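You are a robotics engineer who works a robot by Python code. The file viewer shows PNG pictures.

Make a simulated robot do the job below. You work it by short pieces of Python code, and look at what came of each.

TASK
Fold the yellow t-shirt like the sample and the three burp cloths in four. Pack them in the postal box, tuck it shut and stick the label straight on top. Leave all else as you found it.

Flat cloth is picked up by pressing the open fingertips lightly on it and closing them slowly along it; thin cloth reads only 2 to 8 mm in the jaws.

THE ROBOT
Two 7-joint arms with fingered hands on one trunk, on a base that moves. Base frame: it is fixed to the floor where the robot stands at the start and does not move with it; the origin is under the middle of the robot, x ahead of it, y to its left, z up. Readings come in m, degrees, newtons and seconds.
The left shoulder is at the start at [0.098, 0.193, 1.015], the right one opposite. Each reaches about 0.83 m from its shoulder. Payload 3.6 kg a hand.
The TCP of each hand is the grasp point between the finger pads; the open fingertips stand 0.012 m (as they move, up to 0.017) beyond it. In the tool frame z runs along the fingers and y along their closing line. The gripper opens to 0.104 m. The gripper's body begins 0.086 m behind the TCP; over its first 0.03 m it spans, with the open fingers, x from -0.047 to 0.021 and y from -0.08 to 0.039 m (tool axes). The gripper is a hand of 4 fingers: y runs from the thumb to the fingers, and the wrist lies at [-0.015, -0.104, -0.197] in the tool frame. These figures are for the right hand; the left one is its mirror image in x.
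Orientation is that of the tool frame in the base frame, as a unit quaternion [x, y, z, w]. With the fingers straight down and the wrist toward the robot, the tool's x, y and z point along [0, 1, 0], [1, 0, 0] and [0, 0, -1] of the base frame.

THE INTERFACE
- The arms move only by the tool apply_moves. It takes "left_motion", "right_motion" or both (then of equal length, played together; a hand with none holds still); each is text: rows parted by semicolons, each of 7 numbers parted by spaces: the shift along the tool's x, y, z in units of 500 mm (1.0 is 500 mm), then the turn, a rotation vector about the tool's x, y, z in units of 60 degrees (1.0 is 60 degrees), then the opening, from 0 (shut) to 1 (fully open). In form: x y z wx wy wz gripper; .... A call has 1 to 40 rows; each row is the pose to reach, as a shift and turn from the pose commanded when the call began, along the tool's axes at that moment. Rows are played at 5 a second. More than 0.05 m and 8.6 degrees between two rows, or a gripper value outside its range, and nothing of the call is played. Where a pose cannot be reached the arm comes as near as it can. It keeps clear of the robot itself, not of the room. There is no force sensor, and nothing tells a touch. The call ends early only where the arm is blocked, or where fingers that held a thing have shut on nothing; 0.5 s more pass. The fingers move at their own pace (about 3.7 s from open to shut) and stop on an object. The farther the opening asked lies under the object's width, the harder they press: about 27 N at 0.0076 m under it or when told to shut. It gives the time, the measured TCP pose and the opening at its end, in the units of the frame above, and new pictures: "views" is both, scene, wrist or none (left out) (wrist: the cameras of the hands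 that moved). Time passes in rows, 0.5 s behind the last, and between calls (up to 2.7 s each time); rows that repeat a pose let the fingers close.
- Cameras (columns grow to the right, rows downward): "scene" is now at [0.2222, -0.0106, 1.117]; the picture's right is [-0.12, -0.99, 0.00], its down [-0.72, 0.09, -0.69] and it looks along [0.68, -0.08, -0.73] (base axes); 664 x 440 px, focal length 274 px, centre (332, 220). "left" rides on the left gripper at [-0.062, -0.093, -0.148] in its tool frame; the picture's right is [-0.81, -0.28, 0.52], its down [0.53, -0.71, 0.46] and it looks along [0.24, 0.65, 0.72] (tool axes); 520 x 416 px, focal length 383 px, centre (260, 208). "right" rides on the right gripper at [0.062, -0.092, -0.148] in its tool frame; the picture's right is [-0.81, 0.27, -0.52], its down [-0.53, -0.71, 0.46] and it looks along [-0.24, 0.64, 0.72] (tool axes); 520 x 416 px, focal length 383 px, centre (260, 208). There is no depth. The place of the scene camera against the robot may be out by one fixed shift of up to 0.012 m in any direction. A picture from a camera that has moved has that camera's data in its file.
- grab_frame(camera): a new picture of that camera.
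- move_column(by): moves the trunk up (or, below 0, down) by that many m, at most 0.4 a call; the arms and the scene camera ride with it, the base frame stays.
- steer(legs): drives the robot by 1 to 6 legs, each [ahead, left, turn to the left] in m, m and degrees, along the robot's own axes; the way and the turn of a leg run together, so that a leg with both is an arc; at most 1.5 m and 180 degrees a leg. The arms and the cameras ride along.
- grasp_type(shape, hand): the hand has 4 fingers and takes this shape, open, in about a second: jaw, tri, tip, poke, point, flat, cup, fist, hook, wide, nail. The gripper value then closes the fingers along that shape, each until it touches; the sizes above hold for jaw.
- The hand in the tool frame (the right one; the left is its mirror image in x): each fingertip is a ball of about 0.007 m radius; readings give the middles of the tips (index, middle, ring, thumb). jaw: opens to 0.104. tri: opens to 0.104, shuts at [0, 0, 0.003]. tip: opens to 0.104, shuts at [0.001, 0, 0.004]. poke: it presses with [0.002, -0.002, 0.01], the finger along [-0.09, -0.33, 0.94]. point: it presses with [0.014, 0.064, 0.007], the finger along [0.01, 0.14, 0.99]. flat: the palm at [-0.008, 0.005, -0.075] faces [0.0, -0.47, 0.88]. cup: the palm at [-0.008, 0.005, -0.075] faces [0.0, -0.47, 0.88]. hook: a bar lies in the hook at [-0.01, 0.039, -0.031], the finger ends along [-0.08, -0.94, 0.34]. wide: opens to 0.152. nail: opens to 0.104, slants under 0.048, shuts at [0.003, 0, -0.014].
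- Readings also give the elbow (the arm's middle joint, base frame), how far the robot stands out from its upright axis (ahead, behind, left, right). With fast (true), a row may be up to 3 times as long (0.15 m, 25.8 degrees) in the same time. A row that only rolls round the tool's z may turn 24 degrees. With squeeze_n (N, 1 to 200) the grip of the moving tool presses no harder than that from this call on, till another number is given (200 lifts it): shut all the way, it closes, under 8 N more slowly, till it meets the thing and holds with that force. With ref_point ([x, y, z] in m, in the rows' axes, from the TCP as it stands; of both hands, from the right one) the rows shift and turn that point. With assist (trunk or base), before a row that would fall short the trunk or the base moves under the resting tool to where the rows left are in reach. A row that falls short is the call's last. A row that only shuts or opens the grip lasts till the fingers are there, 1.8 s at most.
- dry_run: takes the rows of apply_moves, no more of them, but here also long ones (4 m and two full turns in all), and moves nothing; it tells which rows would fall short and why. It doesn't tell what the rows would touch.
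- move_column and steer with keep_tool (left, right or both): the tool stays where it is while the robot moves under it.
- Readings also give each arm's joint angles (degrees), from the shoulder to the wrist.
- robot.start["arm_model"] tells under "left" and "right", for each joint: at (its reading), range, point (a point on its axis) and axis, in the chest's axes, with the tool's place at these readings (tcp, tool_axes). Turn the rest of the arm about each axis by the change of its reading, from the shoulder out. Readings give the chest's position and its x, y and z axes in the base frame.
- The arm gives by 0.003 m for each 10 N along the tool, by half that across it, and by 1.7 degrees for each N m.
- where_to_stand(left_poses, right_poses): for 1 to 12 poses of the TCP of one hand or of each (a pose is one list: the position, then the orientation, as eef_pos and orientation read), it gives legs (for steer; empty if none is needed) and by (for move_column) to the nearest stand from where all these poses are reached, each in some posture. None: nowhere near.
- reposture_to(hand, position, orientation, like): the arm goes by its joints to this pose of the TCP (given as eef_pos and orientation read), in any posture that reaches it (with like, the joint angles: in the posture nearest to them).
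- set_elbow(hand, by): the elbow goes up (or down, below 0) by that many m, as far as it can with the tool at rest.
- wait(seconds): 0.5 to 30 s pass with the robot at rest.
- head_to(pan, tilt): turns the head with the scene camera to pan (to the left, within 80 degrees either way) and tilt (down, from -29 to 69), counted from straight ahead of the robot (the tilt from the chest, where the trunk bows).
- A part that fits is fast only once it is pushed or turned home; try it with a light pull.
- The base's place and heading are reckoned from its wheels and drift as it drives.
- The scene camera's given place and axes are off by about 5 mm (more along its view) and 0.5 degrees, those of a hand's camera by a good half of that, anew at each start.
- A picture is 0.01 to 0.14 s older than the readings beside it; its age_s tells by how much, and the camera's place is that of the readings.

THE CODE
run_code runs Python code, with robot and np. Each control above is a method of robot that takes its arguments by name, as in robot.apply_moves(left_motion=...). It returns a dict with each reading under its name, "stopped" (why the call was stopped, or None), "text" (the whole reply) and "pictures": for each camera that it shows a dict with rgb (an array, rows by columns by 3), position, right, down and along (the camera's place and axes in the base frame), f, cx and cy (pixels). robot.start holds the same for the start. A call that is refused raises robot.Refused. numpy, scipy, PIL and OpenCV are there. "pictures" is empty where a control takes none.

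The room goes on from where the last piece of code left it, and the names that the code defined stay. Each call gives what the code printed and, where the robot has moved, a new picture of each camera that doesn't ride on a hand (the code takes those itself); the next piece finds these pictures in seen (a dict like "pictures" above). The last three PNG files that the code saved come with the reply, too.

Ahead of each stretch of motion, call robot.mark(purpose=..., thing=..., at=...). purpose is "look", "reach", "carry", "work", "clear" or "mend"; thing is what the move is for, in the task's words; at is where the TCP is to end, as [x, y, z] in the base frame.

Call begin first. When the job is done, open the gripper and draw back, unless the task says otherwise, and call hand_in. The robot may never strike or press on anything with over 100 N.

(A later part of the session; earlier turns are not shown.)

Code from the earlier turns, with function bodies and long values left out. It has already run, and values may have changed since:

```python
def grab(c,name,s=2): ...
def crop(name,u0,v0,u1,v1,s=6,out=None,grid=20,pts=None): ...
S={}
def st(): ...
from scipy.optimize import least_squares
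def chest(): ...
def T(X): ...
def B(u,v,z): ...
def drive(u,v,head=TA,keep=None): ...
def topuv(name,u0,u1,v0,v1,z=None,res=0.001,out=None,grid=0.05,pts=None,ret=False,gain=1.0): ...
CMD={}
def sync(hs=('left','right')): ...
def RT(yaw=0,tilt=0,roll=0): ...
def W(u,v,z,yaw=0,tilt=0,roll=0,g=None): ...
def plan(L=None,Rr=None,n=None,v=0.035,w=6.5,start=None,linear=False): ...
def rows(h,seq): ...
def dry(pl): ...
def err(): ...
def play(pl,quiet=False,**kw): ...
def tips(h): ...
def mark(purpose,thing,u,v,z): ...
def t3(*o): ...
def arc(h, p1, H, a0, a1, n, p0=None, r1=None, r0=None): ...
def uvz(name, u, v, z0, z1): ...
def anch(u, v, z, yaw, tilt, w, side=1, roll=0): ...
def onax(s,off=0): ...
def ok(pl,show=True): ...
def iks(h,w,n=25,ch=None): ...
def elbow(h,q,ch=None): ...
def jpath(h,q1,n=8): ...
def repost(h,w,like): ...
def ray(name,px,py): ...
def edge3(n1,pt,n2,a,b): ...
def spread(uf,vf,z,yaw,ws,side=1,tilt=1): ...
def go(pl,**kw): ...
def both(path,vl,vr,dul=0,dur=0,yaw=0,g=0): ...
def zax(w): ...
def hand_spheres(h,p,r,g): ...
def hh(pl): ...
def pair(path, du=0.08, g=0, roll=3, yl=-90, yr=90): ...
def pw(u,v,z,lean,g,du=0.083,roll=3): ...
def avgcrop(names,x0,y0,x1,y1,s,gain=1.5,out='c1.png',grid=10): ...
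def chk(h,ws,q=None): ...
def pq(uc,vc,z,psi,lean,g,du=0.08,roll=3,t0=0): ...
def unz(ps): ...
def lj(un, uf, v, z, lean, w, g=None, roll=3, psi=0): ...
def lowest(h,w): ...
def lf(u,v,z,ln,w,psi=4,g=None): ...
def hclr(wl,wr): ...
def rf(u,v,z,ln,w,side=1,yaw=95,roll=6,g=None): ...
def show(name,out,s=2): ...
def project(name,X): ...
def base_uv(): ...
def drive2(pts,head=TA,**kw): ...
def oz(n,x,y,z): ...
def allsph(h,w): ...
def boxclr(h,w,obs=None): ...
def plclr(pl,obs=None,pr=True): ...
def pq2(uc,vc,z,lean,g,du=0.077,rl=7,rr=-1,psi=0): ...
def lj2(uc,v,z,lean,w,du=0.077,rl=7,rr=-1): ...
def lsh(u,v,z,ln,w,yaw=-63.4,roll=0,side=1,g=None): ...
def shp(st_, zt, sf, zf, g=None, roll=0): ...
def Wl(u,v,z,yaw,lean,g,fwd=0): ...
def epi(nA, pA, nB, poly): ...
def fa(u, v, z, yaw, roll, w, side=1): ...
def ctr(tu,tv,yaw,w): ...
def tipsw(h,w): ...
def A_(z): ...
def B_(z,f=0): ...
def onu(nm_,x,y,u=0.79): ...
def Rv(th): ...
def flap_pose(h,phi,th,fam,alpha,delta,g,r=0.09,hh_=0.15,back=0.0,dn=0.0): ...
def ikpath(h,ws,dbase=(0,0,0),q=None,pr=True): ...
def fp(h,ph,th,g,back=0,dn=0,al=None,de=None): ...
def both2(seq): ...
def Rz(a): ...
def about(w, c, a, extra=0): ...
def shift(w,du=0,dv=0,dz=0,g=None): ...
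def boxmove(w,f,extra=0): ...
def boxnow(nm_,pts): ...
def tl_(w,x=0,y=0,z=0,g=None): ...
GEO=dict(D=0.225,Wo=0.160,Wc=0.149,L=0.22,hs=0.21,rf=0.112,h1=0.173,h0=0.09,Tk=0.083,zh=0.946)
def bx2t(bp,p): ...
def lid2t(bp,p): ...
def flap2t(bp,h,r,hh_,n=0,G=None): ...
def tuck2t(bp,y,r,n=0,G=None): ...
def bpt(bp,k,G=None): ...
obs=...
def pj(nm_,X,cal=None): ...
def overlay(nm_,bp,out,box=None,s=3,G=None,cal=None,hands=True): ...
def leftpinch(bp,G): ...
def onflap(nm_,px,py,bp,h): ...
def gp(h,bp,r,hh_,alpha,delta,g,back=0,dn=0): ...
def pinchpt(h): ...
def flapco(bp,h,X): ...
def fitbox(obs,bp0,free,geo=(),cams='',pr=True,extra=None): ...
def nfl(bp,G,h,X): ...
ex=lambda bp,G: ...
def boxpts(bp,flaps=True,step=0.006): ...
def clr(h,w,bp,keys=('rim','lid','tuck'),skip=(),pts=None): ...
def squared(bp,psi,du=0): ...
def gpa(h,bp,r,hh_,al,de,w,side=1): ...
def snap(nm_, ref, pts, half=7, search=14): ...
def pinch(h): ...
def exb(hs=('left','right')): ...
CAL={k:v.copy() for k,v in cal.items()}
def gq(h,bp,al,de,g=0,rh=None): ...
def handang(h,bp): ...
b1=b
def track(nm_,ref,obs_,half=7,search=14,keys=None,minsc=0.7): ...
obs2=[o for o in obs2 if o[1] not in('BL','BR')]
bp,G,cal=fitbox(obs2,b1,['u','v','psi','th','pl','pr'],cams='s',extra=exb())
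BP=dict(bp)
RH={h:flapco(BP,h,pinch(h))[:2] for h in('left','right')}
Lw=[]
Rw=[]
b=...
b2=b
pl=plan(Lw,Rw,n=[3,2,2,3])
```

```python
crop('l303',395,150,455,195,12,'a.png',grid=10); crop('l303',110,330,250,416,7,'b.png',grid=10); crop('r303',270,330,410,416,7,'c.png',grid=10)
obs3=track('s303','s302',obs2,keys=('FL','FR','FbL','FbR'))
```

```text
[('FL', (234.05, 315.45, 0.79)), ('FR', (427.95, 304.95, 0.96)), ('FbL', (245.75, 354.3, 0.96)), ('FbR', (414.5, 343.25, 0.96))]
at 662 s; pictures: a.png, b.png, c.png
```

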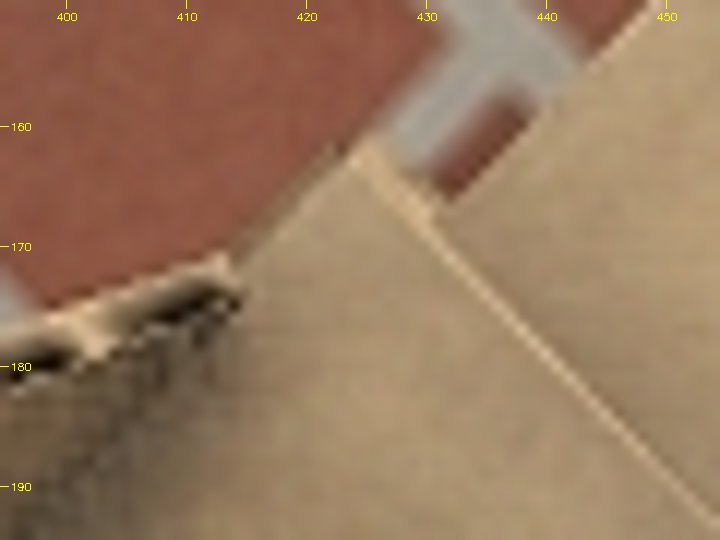

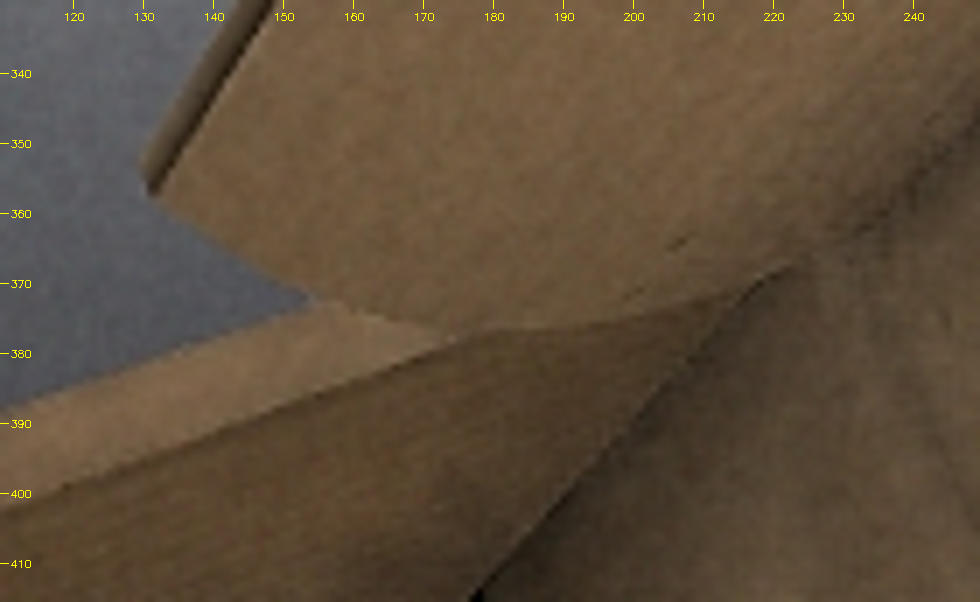

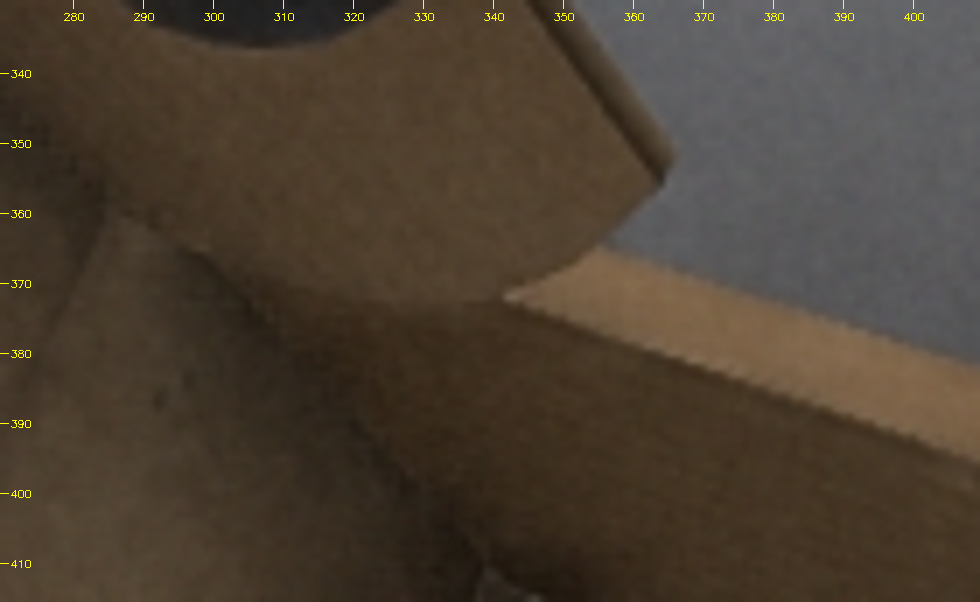

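```python
def fitbox(obs,bp0,free,geo=(),cams='',pr=True,extra=None,lines=()):
    def unpack(x):
        bp=dict(bp0); G=dict(GEO); cal={k:v.copy() for k,v in CAL.items()}
        for i,k in enumerate(free): bp[k]=x[i]
        for i,k in enumerate(geo): G[k]=x[len(free)+i]
        o=len(free)+len(geo)
        for i,k in enumerate(cams): cal[k]=x[o+6*i:o+6*i+6]
        return bp,G,cal
    def lres(bp,G,cal):
        r=[]
        for nm_,fn,pix in lines:
            A,Bb=fn(bp,G); a=pj(nm_,A,cal); b=pj(nm_,Bb,cal); d=(b-a)/np.linalg.norm(b-a)
            r+=[(p[0]-a[0])*d[1]-(p[1]-a[1])*d[0] for p in pix]
        return np.array(r)
    def f(x):
        bp,G,cal=unpack(x); r=[]
        for nm_,k,px,py in obs: r+=list((pj(nm_,bpt(bp,k,G) if isinstance(k,str) else k(bp,G) if callable(k) else k,cal)-[px,py])/0.7)
        r+=list(lres(bp,G,cal)/0.7)
        r+=[(G[k]-GEO[k])/0.003 for k in geo]
        for k in cams: r+=list(cal[k]/(np.array([.006,.006,.008,.4,.4,.4]) if k=='s' else np.array([.002,.002,.003,.2,.2,.2])))
        if extra: r+=list(extra(bp,G))
        return np.array(r)
    x0=np.array([bp0[k] for k in free]+[GEO[k] for k in geo]+[a for k in cams for a in CAL[k]],float)
    sc=[0.01 if k in('u','v','z') else 1 for k in free]+[0.01]*len(geo)+[.01,.01,.01,1,1,1]*len(cams)
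    s=least_squares(f,x0,x_scale=sc); bp,G,cal=unpack(s.x); res=f(s.x)*0.7
    if pr:
        print({k:round(float(v),4) for k,v in bp.items()})
        if geo: print({k:round(float(G[k]),4) for k in geo})
        for k in cams: print(k,np.round(cal[k],4))
        print([(o[0],o[1] if isinstance(o[1],str) else '.',np.round(res[2*i:2*i+2],1).tolist()) for i,o in enumerate(obs)])
        if lines: print('lines',lres(bp,G,cal).round(1))
        if extra: print('extra',np.round(extra(bp,G),2))
    return bp,G,cal
GEO['Wi']=0.1505; GEO['dz']=0.0
def rimline(s,k): return lambda bp,G:(bx2t(bp,[0,s*G[k],G['dz']]),bx2t(bp,[-0.12,s*G[k],G['dz']]))
obs3+=[('r303','topR',98.5,165),('r303','fsR',107,177),('r303','flR',364,355.5),('l303','topL',423.5,163.5),('l303','fsL',414,175),('l303','flL',131.5,357.5)]
ln=[('l303',rimline(1,'Wi'),[(110,402.5),(175,377.5)]),('l303',rimline(1,'Wo'),[(110,387.5),(153,372)]),('r303',rimline(-1,'Wi'),[(342,372),(410,396)]),('r303',rimline(-1,'Wo'),[(355,364.5),(410,381.5)])]
bp,G,cal=fitbox(obs3,b2,['u','v','psi','th','pl','pr'],geo=('Wi','Wo','dz','Wc'),extra=exb(),lines=ln)
bp,G,cal=fitbox(obs3,b2,['u','v','psi','th','pl','pr'],geo=('Wi','Wo','dz','Wc','rf','h0','hs','L'),cams='slr',extra=exb(),lines=ln)
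for h in('left','right'): print(h,flapco(bp,h,pinch(h)).round(4),handang(h,bp))
```

```text
{'u': 0.7899, 'v': -0.1656, 'psi': 3.0656, 'th': -2.2244, 'pl': 94.1189, 'pr': 96.8846, 'pt': 0.0}
{'Wi': 0.1512, 'Wo': 0.1603, 'dz': 0.0001, 'Wc': 0.1462}
[('s303', 'FL', [-0.8, -0.4]), ('s303', 'FR', [0.2, 0.4]), ('s303', 'FbL', [1.3, -0.1]), ('s303', 'FbR', [0.3, 1.4]), ('r303', 'topR', [-0.6, 2.1]), ('r303', 'fsR', [-0.1, -0.8]), ('r303', 'flR', [0.5, 0.2]), ('l303', 'topL', [-1.4, 1.3]), ('l303', 'fsL', [-1.3, -0.3]), ('l303', 'flL', [1.7, -0.5])]
lines [ 0.5 -1.3  0.1 -1.2 -0.3 -0.4 -1.  -0.1]
extra [-1.08  0.32]
{'u': 0.7938, 'v': -0.1657, 'psi': 3.3345, 'th': -0.7833, 'pl': 93.3119, 'pr': 96.4291, 'pt': 0.0}
{'Wi': 0.1522, 'Wo': 0.1613, 'dz': -0.0005, 'Wc': 0.1456, 'rf': 0.1133, 'h0': 0.0988, 'hs': 0.2115, 'L': 0.2188}
s [-0.0021  0.0047 -0.0015  0.2975 -0.285   0.0139]
l [ 0.0004  0.0039  0.0004  0.3149 -0.0355  0.1554]
r [-0.0017  0.0002 -0.0024 -0.1453  0.0709  0.2394]
[('s303', 'FL', [-0.8, -0.2]), ('s303', 'FR', [-0.2, -0.2]), ('s303', 'FbL', [1.2, -0.0]), ('s303', 'FbR', [0.0, 0.7]), ('r303', 'topR', [-0.8, 1.0]), ('r303', 'fsR', [0.5, -0.8]), ('r303', 'flR', [0.1, 0.1]), ('l303', 'topL', [0.3, 0.1]), ('l303', 'fsL', [-0.6, -0.3]), ('l303', 'flL', [0.2, 0.0])]
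lines [ 0.6 -0.9  0.3 -0.7  0.1 -0.2 -0.7  0.1]
extra [-0.63 -0.38]
left [0.0595 0.1477 0.0002] (np.float64(29.5857934505546), np.float64(-17.36680685228545))
right [0.0727 0.146  0.0004] (np.float64(27.586966042230788), np.float64(-20.794647757144844))
at 662 s; pictures: none, as the robot has not moved
```

```python
bp,G,cal=fitbox(obs3,b2,['u','v','psi','th','pl','pr'],geo=('Wi','Wo','dz','Wc'),extra=exb(),lines=ln,pr=False); GEO.update(G)
BP=dict(bp)
PO={h:CMD[h][1].inv().apply(B(*pinch(h))-CMD[h][0]) for h in('left','right')}
RH={h:flapco(BP,h,pinch(h))[:2] for h in('left','right')}
A0={h:handang(h,BP) for h in('left','right')}; print(RH,A0)
def lower(ths):
    Lw=[];Rw=[]
    for th in ths:
        k=np.clip((th-BP['th'])/8,0,1)
        b=dict(BP,th=th,pl=BP['pl']+1.8*k,pr=BP['pr']+0.3*k); da=0.5*(th-BP['th'])
        Lw.append(gq('left',b,A0['left'][0]+da,A0['left'][1]-2.5*k)); Rw.append(gq('right',b,A0['right'][0]+da*1.05,A0['right'][1]-0.5*k))
    return Lw,Rw,b
ths=[3,9,15,21,27,33,39,45]
Lw,Rw,b=lower(ths)
for th,wl,wr in zip(ths,Lw,Rw):
    bb=dict(b,th=th); pts=boxpts(bb,False); print(th,T(wl[0]).round(4),T(wr[0]).round(4),hh({'left':[wl],'right':[wr]}).round(3),clr('right',wr,bb,pts=pts))
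ikpath('left',Lw); ikpath('right',Rw)
pl=plan(Lw,Rw,n=[3,2,2,2,2,2,2,2]); print(ok(pl))
```

```text
{'left': array([0.06  , 0.1463]), 'right': array([0.0717, 0.1443])} {'left': (np.float64(28.18480799955695), np.float64(-17.718701833328254)), 'right': (np.float64(26.19298092858547), np.float64(-21.333720092856026))}
3 [ 0.7137 -0.0289  1.0895] [ 0.7169 -0.3039  1.0862] [0.058] {'rim': (0.108, 20), 'lid': (0.059, 0), 'tuck': (0.089, 0)}
9 [ 0.6992 -0.0304  1.0815] [ 0.7027 -0.3045  1.0771] [0.056] {'rim': (0.099, 20), 'lid': (0.059, 0), 'tuck': (0.089, 1)}
15 [ 0.6855 -0.0311  1.0721] [ 0.6895 -0.3052  1.0665] [0.053] {'rim': (0.088, 20), 'lid': (0.058, 0), 'tuck': (0.089, 1)}
21 [ 0.6729 -0.0318  1.0613] [ 0.6776 -0.3058  1.0546] [0.051] {'rim': (0.076, 20), 'lid': (0.058, 0), 'tuck': (0.088, 1)}
27 [ 0.6615 -0.0324  1.0493] [ 0.6669 -0.3064  1.0415] [0.047] {'rim': (0.063, 20), 'lid': (0.058, 0), 'tuck': (0.087, 2)}
33 [ 0.6514 -0.033   1.0361] [ 0.6576 -0.3069  1.0273] [0.044] {'rim': (0.049, 20), 'lid': (0.058, 0), 'tuck': (0.086, 2)}
39 [ 0.6427 -0.0334  1.022 ] [ 0.6499 -0.3073  1.0123] [0.04] {'rim': (0.034, 20), 'lid': (0.058, 0), 'tuck': (0.085, 2)}
45 [ 0.6356 -0.0338  1.007 ] [ 0.6437 -0.3076  0.9965] [0.037] {'rim': (0.018, 20), 'lid': (0.058, 0), 'tuck': (0.084, 3)}
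[[  73   27  -51  117  -13 -109  137    0]
 [  71   28  -53  121  -17 -109  139    0]
 [  68   30  -56  123  -23 -108  142    0]
 [  66   31  -59  124  -28 -108  145    0]
 [  63   32  -62  125  -34 -107  148    0]
 [  61   32  -65  124  -39 -107  152    0]
 [  59   33  -68  122  -45 -106  155    0]
 [  57   33  -71  120  -50 -106  160    0]]
[[  97   37  -80  119    7 -103  162    0]
 [  95   38  -83  121    1 -105  164    0]
 [  93   39  -86  123   -5 -106  167    0]
 [  91   39  -89  125  -11 -108  170    0]
 [  86   39  -89  125  -19 -108  170    0]
 [  81   38  -89  123  -27 -108  170    0]
 [  75   38  -88  121  -35 -107  170    0]
 [  68   37  -84  118  -43 -105  170    0]]
True
at 662 s; pictures: scene
```

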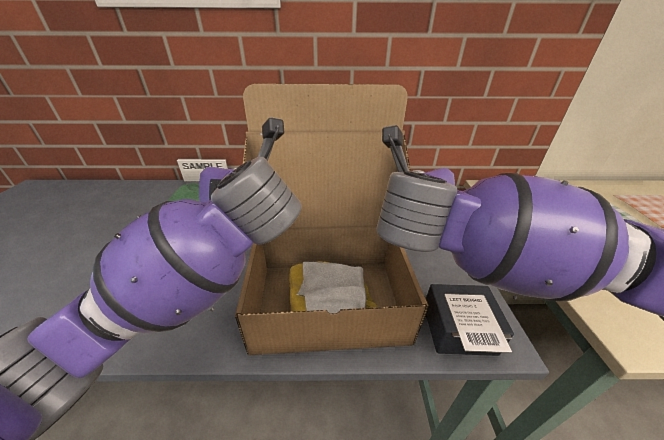

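```python
pl=plan(Lw[:5],Rw[:5],n=[3,2,2,2,3])
mark('work','lid of the postal box',*T(Lw[4][0]))
go(pl,squeeze_n=20)
b3=dict(b,th=27)
grab('scene','s304',0); grab('right','r304',0); grab('left','l304',0)
print(S['right_fingertips'],S['left_fingertips'])
overlay('s304',b3,'a.png',(170,70,490,400),3); overlay('r304',b3,'b.png',None,2); overlay('l304',b3,'c.png',None,2)
```

```text
["left joints allow a turn about the tool's z of: [190.0, -90.0]", "right joints allow a turn about the tool's z of: [100.0, -360.0]"]
rows 12 clock 664.7
left at [ 0.6601 -0.0307  1.0516] off mm [-1.3  1.7  2.3] deg 1.05 w 0.0036 jaw q [53.9, 26.3, -51.8, 124.4, -41.2, -101.2, 140.1]
right at [ 0.6655 -0.3081  1.0449] off mm [-1.4 -1.6  3.4] deg 0.76 w 0.0061 jaw q [70.2, 36.5, -72.0, 124.6, -28.8, -103.5, 157.0]
[[0.0071, 0.0097, 0.0047], [-0.0098, 0.0095, 0.0028], [-0.0269, 0.0058, -0.0016], [0.0023, -0.0036, 0.0013]] [[-0.0057, 0.0089, 0.0041], [0.0117, 0.0062, 0.0015], [0.0266, 0.002, -0.0011], [-0.0018, -0.0061, 0.0021]]
at 665 s; pictures: scene, a.png, b.png, c.png
```

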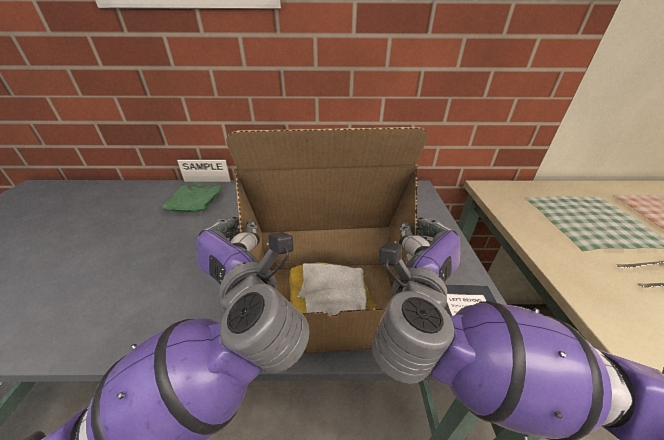

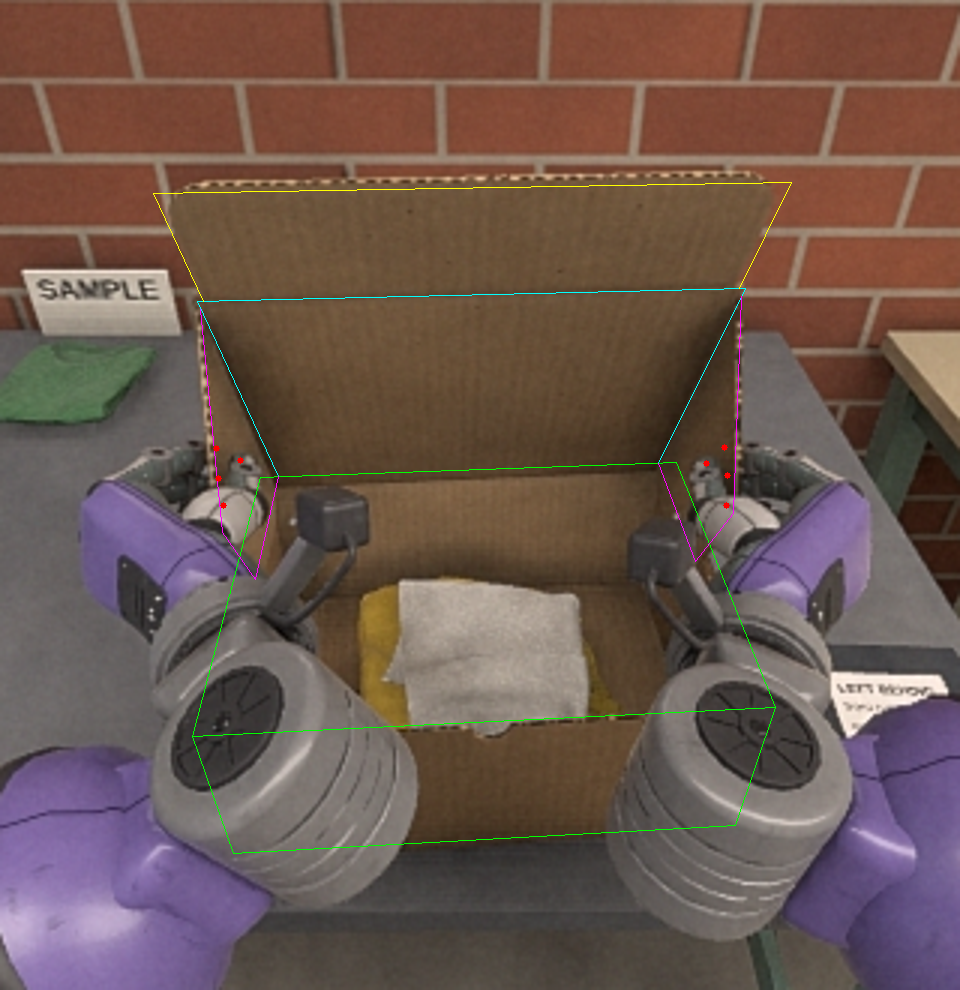

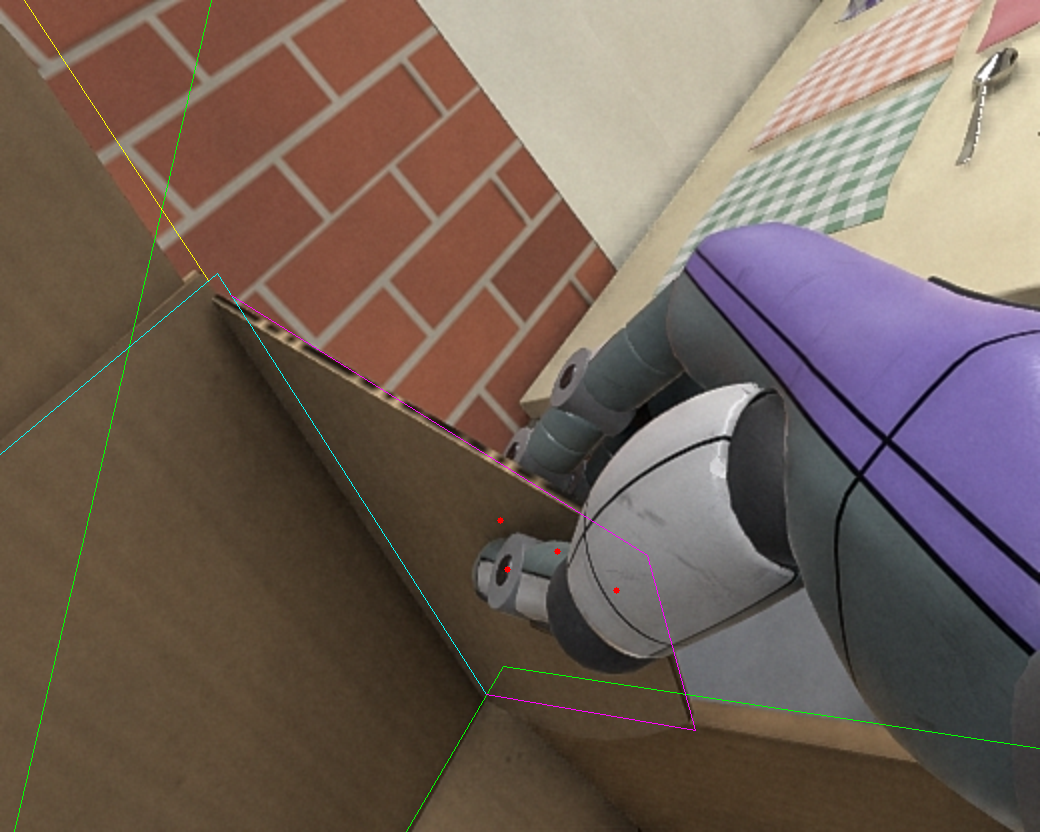

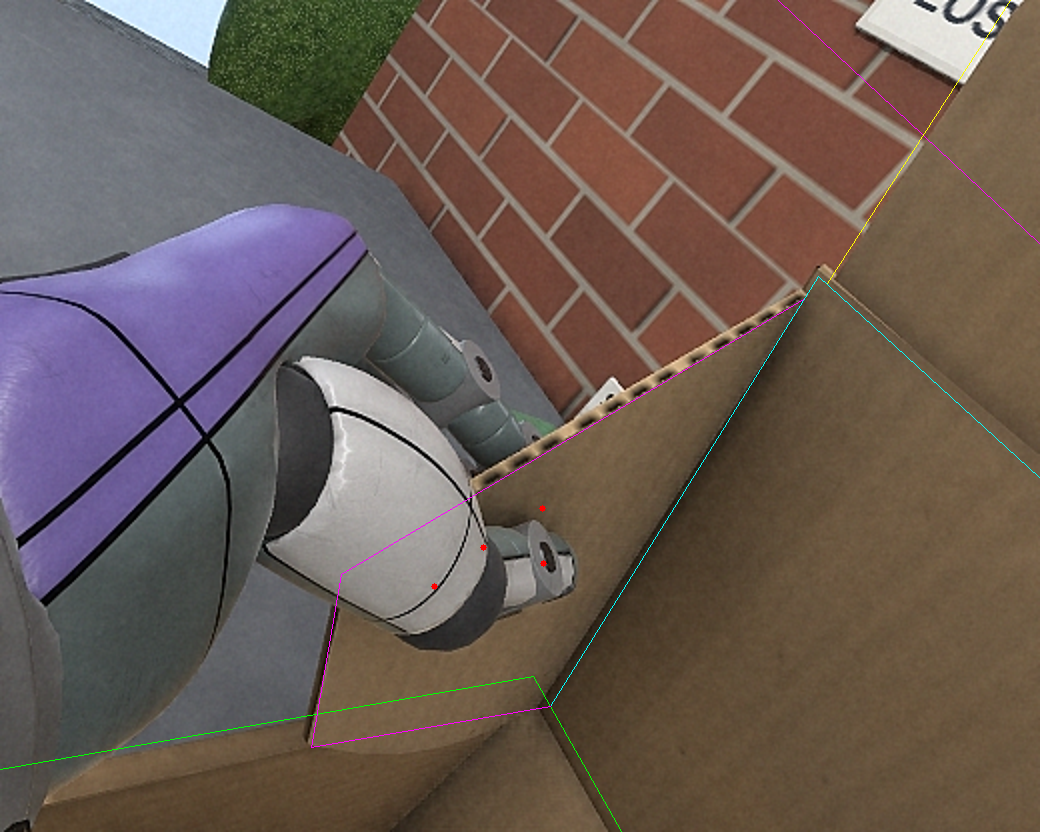

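```python
crop('l304',20,330,300,416,4,'b.png',grid=20); crop('r304',230,320,470,416,5,'c.png',grid=20)
crop('s304',225,155,430,185,6,'a.png',grid=10)
```

```text
at 665 s; pictures: b.png, c.png, a.png
```

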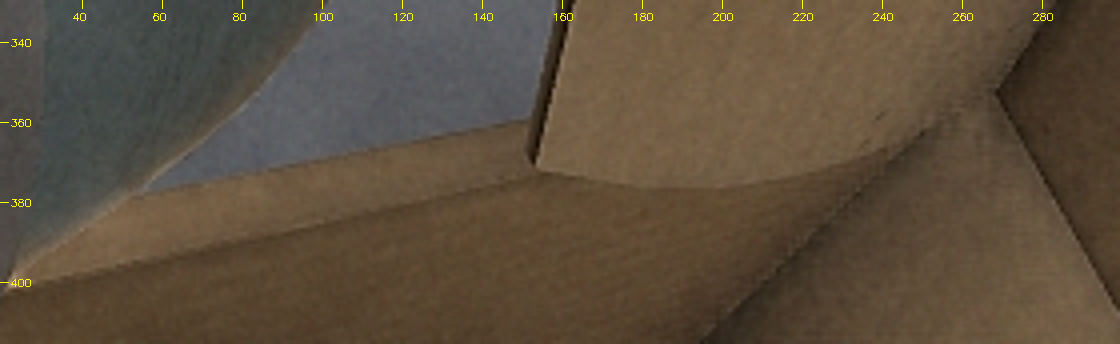

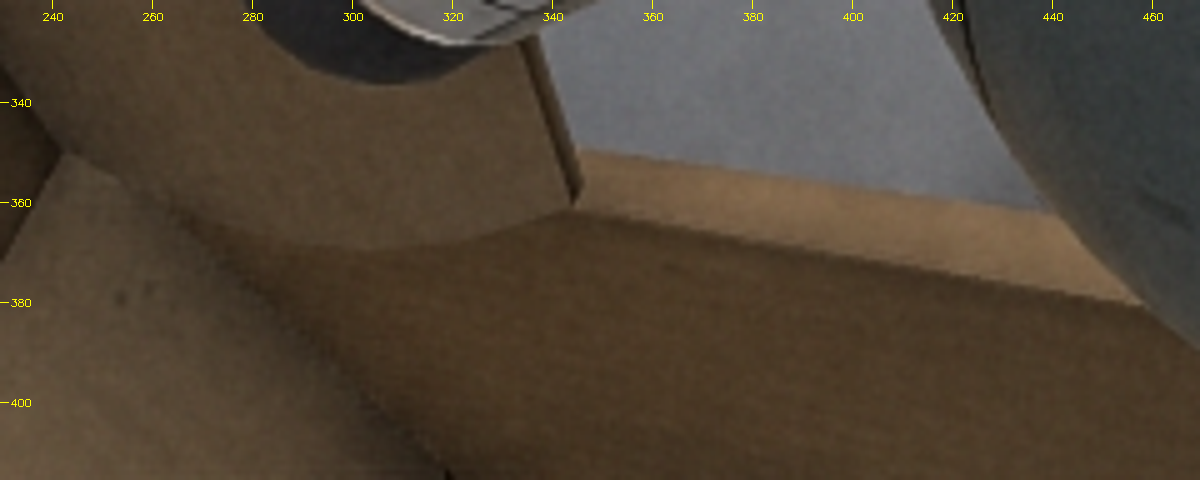

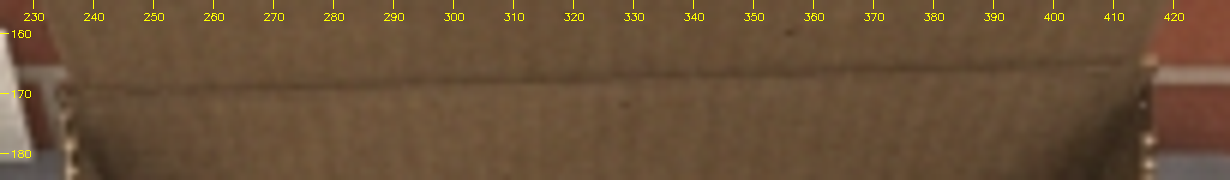

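```python
obs4=[('s304','topL',235,169.5),('s304','topR',416.8,165),('r304','topR',98,138.5),('r304','fsR',106.5,151.5),('r304','flR',344,360.5),('l304','topL',410,135.5),('l304','fsL',402,148.5),('l304','flL',153.5,371)]
ln4=[('l304',rimline(1,'Wi'),[(24,401),(152,373)]),('l304',rimline(1,'Wo'),[(57,377.5),(150,359.5)]),('r304',rimline(-1,'Wi'),[(347,362),(457,380.5)]),('r304',rimline(-1,'Wo'),[(346,349.5),(437,362)])]
bp,G,cal=fitbox(obs4,b3,['u','v','psi','th','pl','pr'],extra=exb(),lines=ln4)
for h in('left','right'): print(h,flapco(bp,h,pinch(h)).round(4),handang(h,bp))
```

```text
{'u': 0.7902, 'v': -0.1629, 'psi': 4.132, 'th': 26.2191, 'pl': 95.6531, 'pr': 96.5183, 'pt': 0.0}
[('s304', 'topL', [-0.5, -0.3]), ('s304', 'topR', [-0.4, -1.5]), ('r304', 'topR', [3.2, 0.4]), ('r304', 'fsR', [1.9, -1.6]), ('r304', 'flR', [-2.6, -1.1]), ('l304', 'topL', [-0.1, -1.2]), ('l304', 'fsL', [0.3, -2.4]), ('l304', 'flL', [0.7, -0.3])]
lines [ 1.1  2.   2.7  2.5 -0.9 -1.3 -1.7 -2.2]
extra [-0.43 -1.24]
left [0.0597 0.1458 0.0012] (np.float64(41.91956807016677), np.float64(-21.144357439472415))
right [0.0748 0.1471 0.0005] (np.float64(40.89235937061348), np.float64(-19.643608724754756))
at 665 s; pictures: none, as the robot has not moved
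```

```python
pl=plan(Lw[5:],Rw[5:],n=[3,2,3])
mark('work','lid of the postal box',*T(Lw[-1][0]))
go(pl,squeeze_n=20)
b4=dict(bp,th=44)
grab('scene','s305',0); grab('right','r305',0); grab('left','l305',0)
print(S['right_fingertips'],S['left_fingertips'])
overlay('s305',b4,'a.png',(170,120,490,420),3,hands=False); show('r305','b.png'); show('l305','c.png')
st()
```

```text
["left joints allow a turn about the tool's z of: [170.0, -110.0]", "right joints allow a turn about the tool's z of: [120.0, -170.0]"]
rows 8 clock 666.9
left at [ 0.6344 -0.0327  1.0094] off mm [-1.2  1.2  2.4] deg 0.5 w 0.0021 jaw q [44.4, 27.0, -56.1, 119.7, -58.6, -95.2, 151.7]
right at [ 0.6421 -0.3093  0.9987] off mm [-1.6 -1.6  2.2] deg 0.35 w 0.0061 jaw q [51.7, 33.2, -66.0, 118.7, -52.8, -94.4, 160.1]
[[0.0058, 0.0113, 0.0046], [-0.0106, 0.0078, 0.0027], [-0.0269, 0.0058, -0.0016], [0.0023, -0.0036, 0.0013]] [[-0.0068, 0.0088, 0.0042], [0.0117, 0.0062, 0.0015], [0.0266, 0.002, -0.0011], [-0.0015, -0.0058, 0.0023]]
clock 666.9
stopped None
left_eef_pos [0.6334, 0.0482, 1.0094]
left_orientation [0.053, 0.749, 0.068, 0.657]
left_width 0.0021
left_joint angles [44.4, 27.0, -56.1, 119.7, -58.6, -95.2, 151.7]
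left_elbow [0.271, 0.171, 0.946]
right_eef_pos [0.6762, -0.2252, 0.9987]
right_orientation [0.722, 0.191, 0.663, -0.052]
right_width 0.0061
right_joint angles [51.7, 33.2, -66.0, 118.7, -52.8, -94.4, 160.1]
right_elbow [0.375, -0.474, 0.973]
robot x, y, heading [0.136, -0.1617, 7.3]
chest position [0.1767, -0.1555, 1.2199]
trunk travel left (down, up) [-0.442, 0.094]
stands out [0.54, 0.26, 0.38, 0.41]
at 667 s; pictures: scene, a.png, b.png, c.png
```

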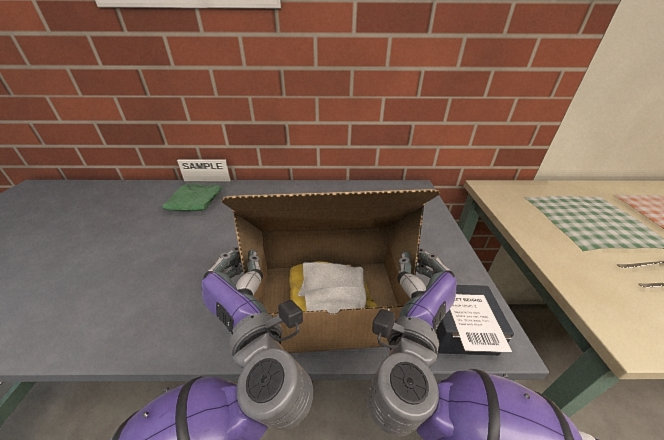

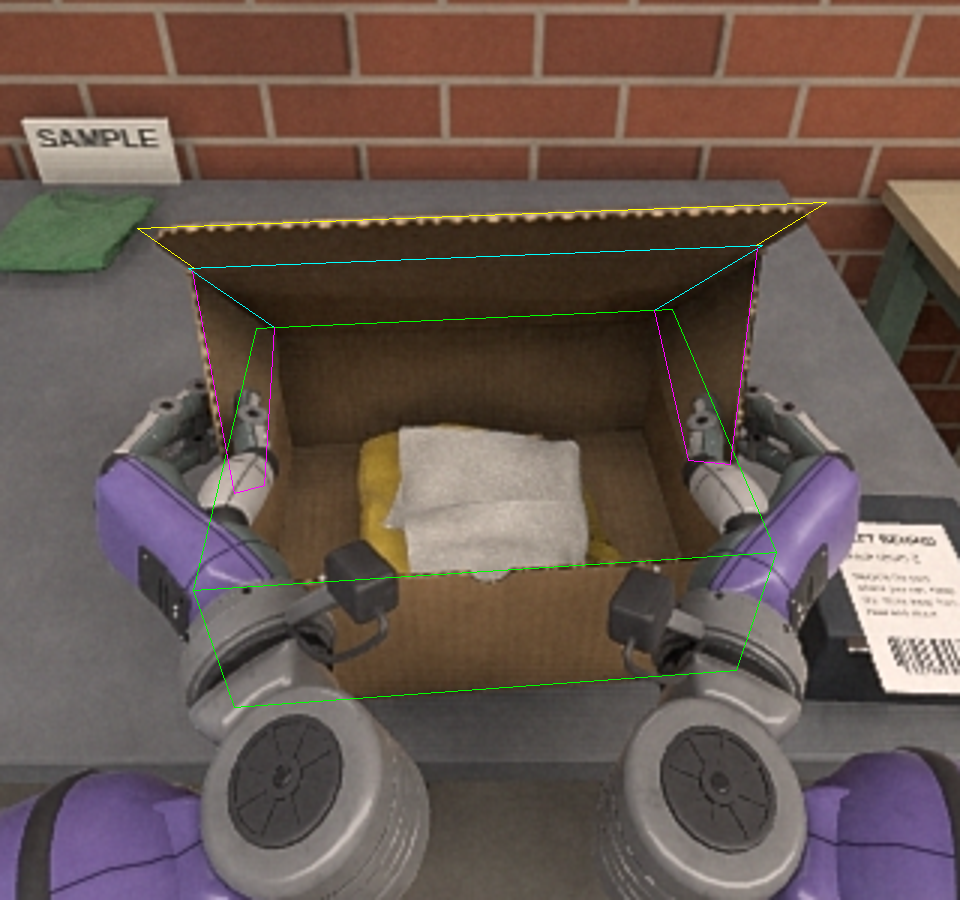

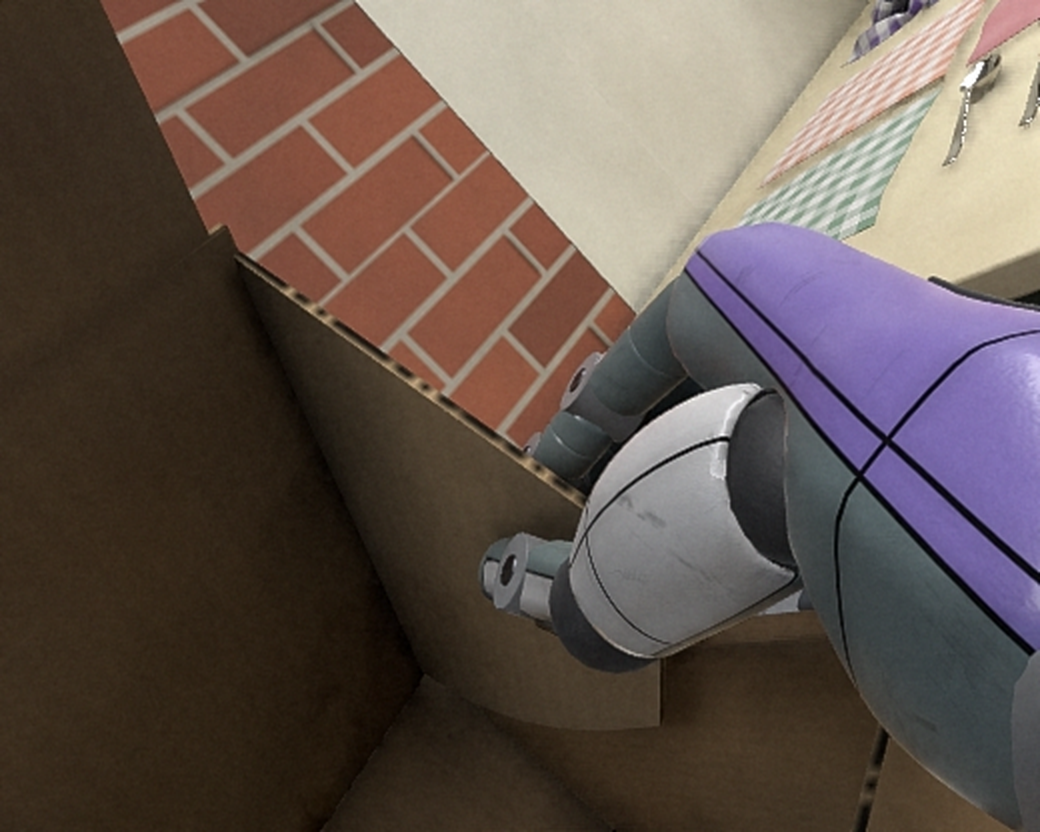

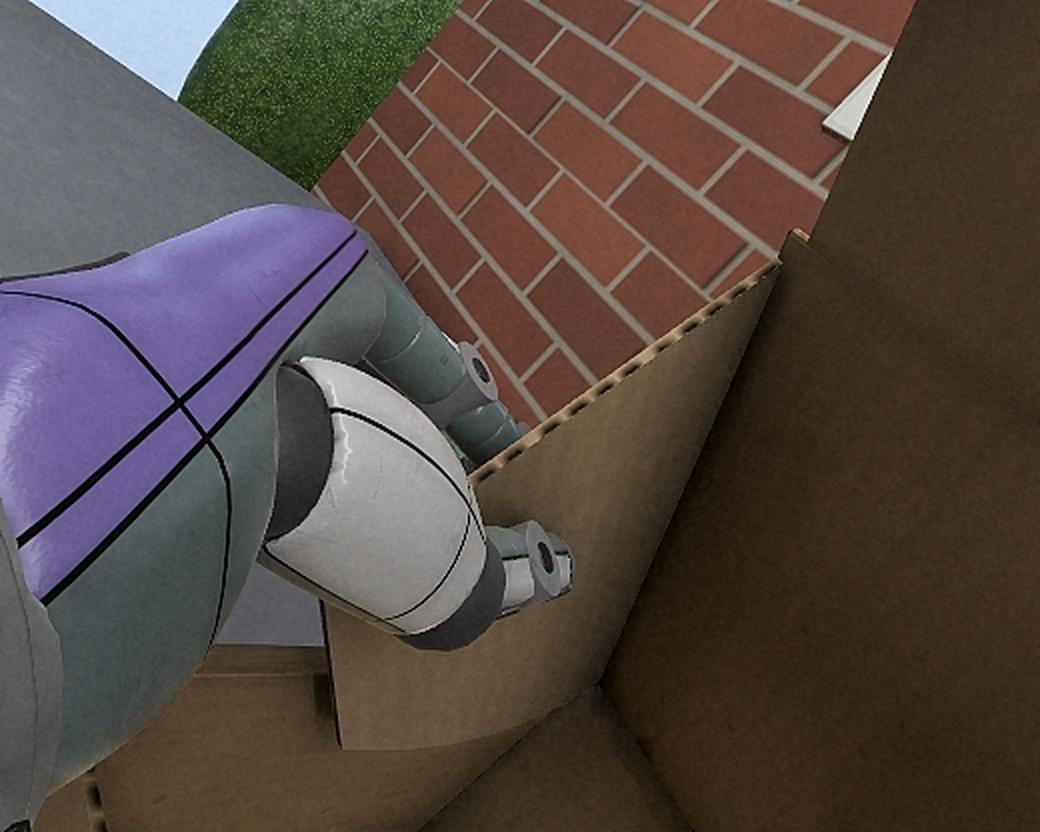

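```python
crop('s305',215,180,445,215,6,'a.png',grid=10)
obs5=[('r305','topR',112.5,115),('r305','fsR',117.5,129),('r305','flR',330,362.5),('l305','topL',394.5,117.5),('l305','fsL',390,130.5),('l305','flL',170.5,374.5)]
crop('l305',20,300,330,416,4,'b.png',grid=20); crop('r305',190,290,470,416,4,'c.png',grid=20)
```

```text
at 667 s; pictures: a.png, b.png, c.png
```

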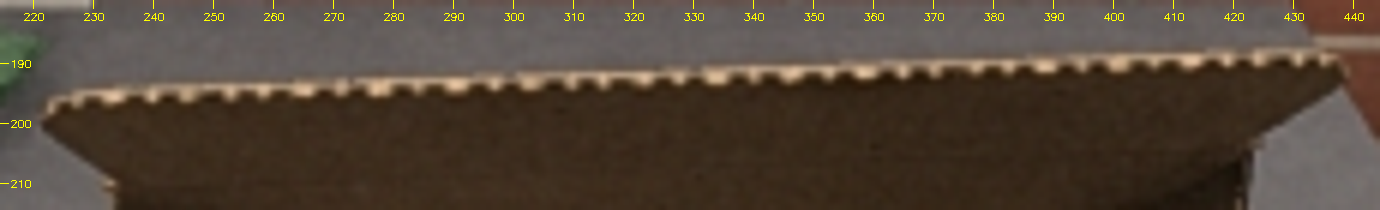

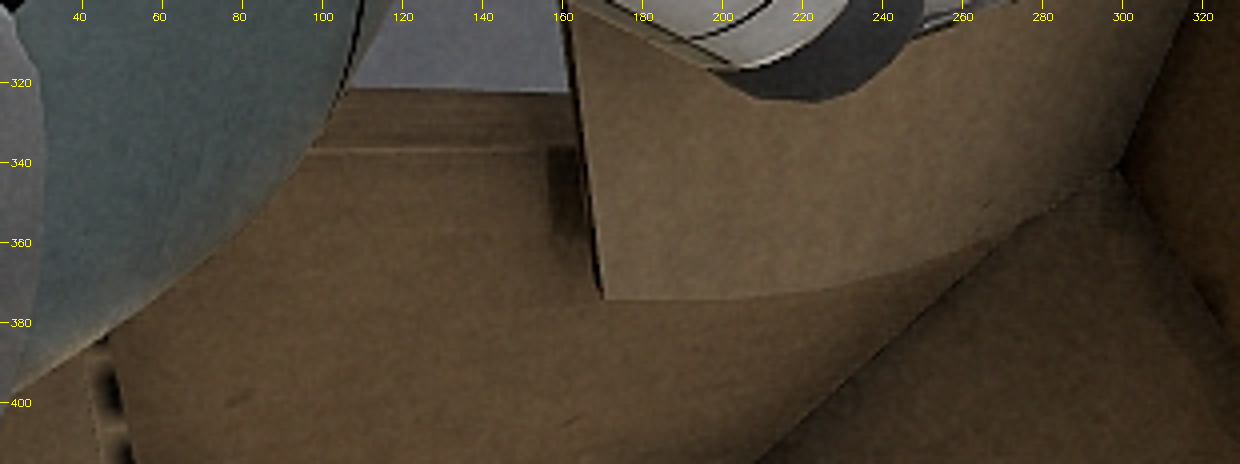

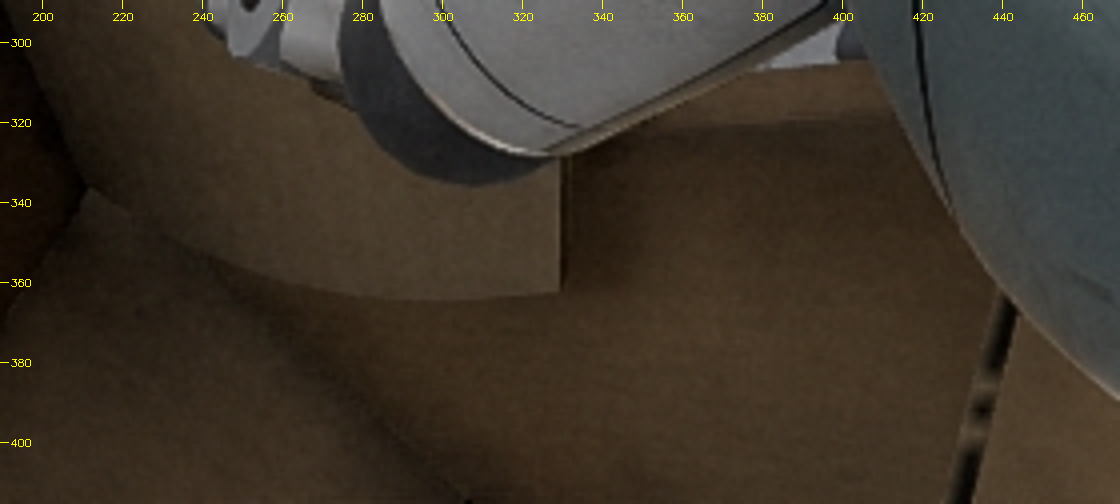

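```python
GEO['Di']=0.2228
def frontline(k,s): return lambda bp,G:(bx2t(bp,[-G[k],s*0.14,G['dz']]),bx2t(bp,[-G[k],s*0.09,G['dz']]))
def tuckline(n=0.0015,r=None): return lambda bp,G:(tuck2t(bp,0.1,G['Tk'] if r is None else r,n,G),tuck2t(bp,-0.1,G['Tk'] if r is None else r,n,G))
ln5=[('l305',rimline(1,'Wi'),[(98,337),(160,337)]),('l305',rimline(1,'Wo'),[(108,321),(160,322.5)]),('r305',rimline(-1,'Wi'),[(355,322),(410,318.5)]),('r305',rimline(-1,'Wo'),[(380,306.5),(405,304.5)]),
('l305',frontline('Di',1),[(47,385),(53,415)]),('l305',frontline('D',1),[(40.5,388),(45.5,415)]),('r305',frontline('Di',-1),[(437,362),(426,415)]),('r305',frontline('D',-1),[(443.5,368),(432.5,415)]),
('s305',tuckline(),[(233,195.3),(333,192),(425,188.8)])]
obs5+=[('s305','topL',232.3,210.3),('s305','topR',424.5,203.3),('l305','hbL',299,340.5),('r305','hbR',211,336.5)]
bp,G,cal=fitbox(obs5,b4,['u','v','psi','th','pl','pr'],geo=('D','Di','Tk','L','hs','Wi','Wo','Wc','dz','h0','rf'),cams='slr',extra=exb(),lines=ln5)
for h in('left','right'): print(h,flapco(bp,h,pinch(h)).round(4),handang(h,bp))
```

```text
{'u': 0.7917, 'v': -0.1627, 'psi': 3.9036, 'th': 44.088, 'pl': 96.2487, 'pr': 96.9111, 'pt': 0.0}
{'D': 0.2235, 'Di': 0.2209, 'Tk': 0.0781, 'L': 0.2184, 'hs': 0.2115, 'Wi': 0.1503, 'Wo': 0.159, 'Wc': 0.1467, 'dz': 0.0014, 'h0': 0.0984, 'rf': 0.1141}
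s [-0.0019  0.0055  0.0004  0.1623  0.064   0.1159]
l [ 0.0008  0.0035 -0.0028 -0.0378 -0.0761 -0.1129]
r [-0.0028 -0.0004 -0.0026  0.1168 -0.0641 -0.2346]
[('r305', 'topR', [-0.3, 0.3]), ('r305', 'fsR', [0.4, -0.9]), ('r305', 'flR', [-0.2, 0.0]), ('l305', 'topL', [0.7, 0.1]), ('l305', 'fsL', [-0.5, 0.4]), ('l305', 'flL', [-0.0, 0.2]), ('s305', 'topL', [-0.0, 0.1]), ('s305', 'topR', [-0.0, -0.0]), ('l305', 'hbL', [0.4, -0.5]), ('r305', 'hbR', [0.3, 0.5])]
lines [ 0.   0.5 -0.  -0.1  0.4  0.1  0.2 -0.4  0.1 -0.4  0.5 -0.  -1.5  1.
 -0.   0.5  0.1 -0.   0. ]
extra [-0.74 -0.46]
left [0.061  0.1463 0.0013] (np.float64(50.76507788418143), np.float64(-21.564030343945177))
right [0.0758 0.1467 0.0015] (np.float64(50.241297831140656), np.float64(-20.001475966478665))
at 667 s; pictures: none, as the robot has not moved
```

```python
GEO.update(G); CAL={k:v.copy() for k,v in cal.items()}; BP=dict(bp)
def thumbw(X,yaw,tilt,w,roll=0):
    r=RT(yaw,tilt,roll); f=w/0.104
    return (B(*X)-r.apply([0,-w/2-0.008,0.003-0.001*f]),r,f)
def tuckw(bp,th,pt,r,tilt,w=0.104,gap=0,y=0,yo=0):
    b=dict(bp,th=th,pt=pt); return thumbw(tuck2t(b,y,r,0.003+0.007+gap),bp['psi']+yo,tilt,w)
w0=tuple(CMD['right']); print(T(w0[0]).round(4))
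def bsh(w,dx=0,dy=0,dz=0,g=None,bp=None):
    d=Rz((bp or BP)['psi']).apply([dx,dy,dz]); return shift(w,*d,g=g)
for yo in (0,20):
    ws=[tuckw(BP,44,0,0.069,10,gap=0.03,yo=yo),tuckw(BP,44,0,0.069,10,yo=yo),tuckw(BP,44,33,0.065,10,yo=yo),tuckw(BP,44,66,0.061,10,yo=yo),tuckw(BP,55,108,0.056,6,yo=yo),tuckw(BP,69,108,0.054,18,yo=yo),tuckw(BP,76,100,0.054,25,yo=yo)]
    print([T(w[0]).round(3).tolist() for w in ws])
    ikpath('right',ws,q=np.array([100,50,-70,100,-10,-40,60.]))
    print(hh({'right':ws[:4]}).round(3))
```

```text
[ 0.6437 -0.3076  0.9965]
[[0.68, -0.17, 1.193], [0.658, -0.172, 1.172], [0.638, -0.173, 1.14], [0.638, -0.173, 1.104], [0.647, -0.173, 1.029], [0.632, -0.174, 0.991], [0.62, -0.174, 0.973]]
[[ 115   18  -62   98   49 -100   61    0]
 [ 113   20  -63  105   48 -102   65    0]
 [ 110   22  -65  112   47 -103   70    0]
 [ 106   23  -68  114   43 -100   72    0]
 [  99   24  -73  110   39  -94   72    0]
 [  93   27  -80  120   18  -92   80    0]
 [  89   28  -86  124    5  -93   85    0]]
[0.155 0.127 0.095 0.084]
[[0.675, -0.151, 1.193], [0.653, -0.152, 1.172], [0.633, -0.153, 1.14], [0.633, -0.153, 1.104], [0.642, -0.153, 1.029], [0.627, -0.155, 0.991], [0.615, -0.156, 0.973]]
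[[119  23 -67  98  62 -83  47   0]
 [117  25 -68 105  61 -84  52   0]
 [114  28 -70 112  57 -84  57   0]
 [110  29 -72 114  53 -81  58   0]
 [103  28 -77 110  48 -76  57   0]
 [ 93  33 -80 121  25 -71  66   0]
 [ 87  36 -82 125  10 -69  71   0]]
[0.154 0.127 0.095 0.084]
at 667 s; pictures: none, as the robot has not moved
```

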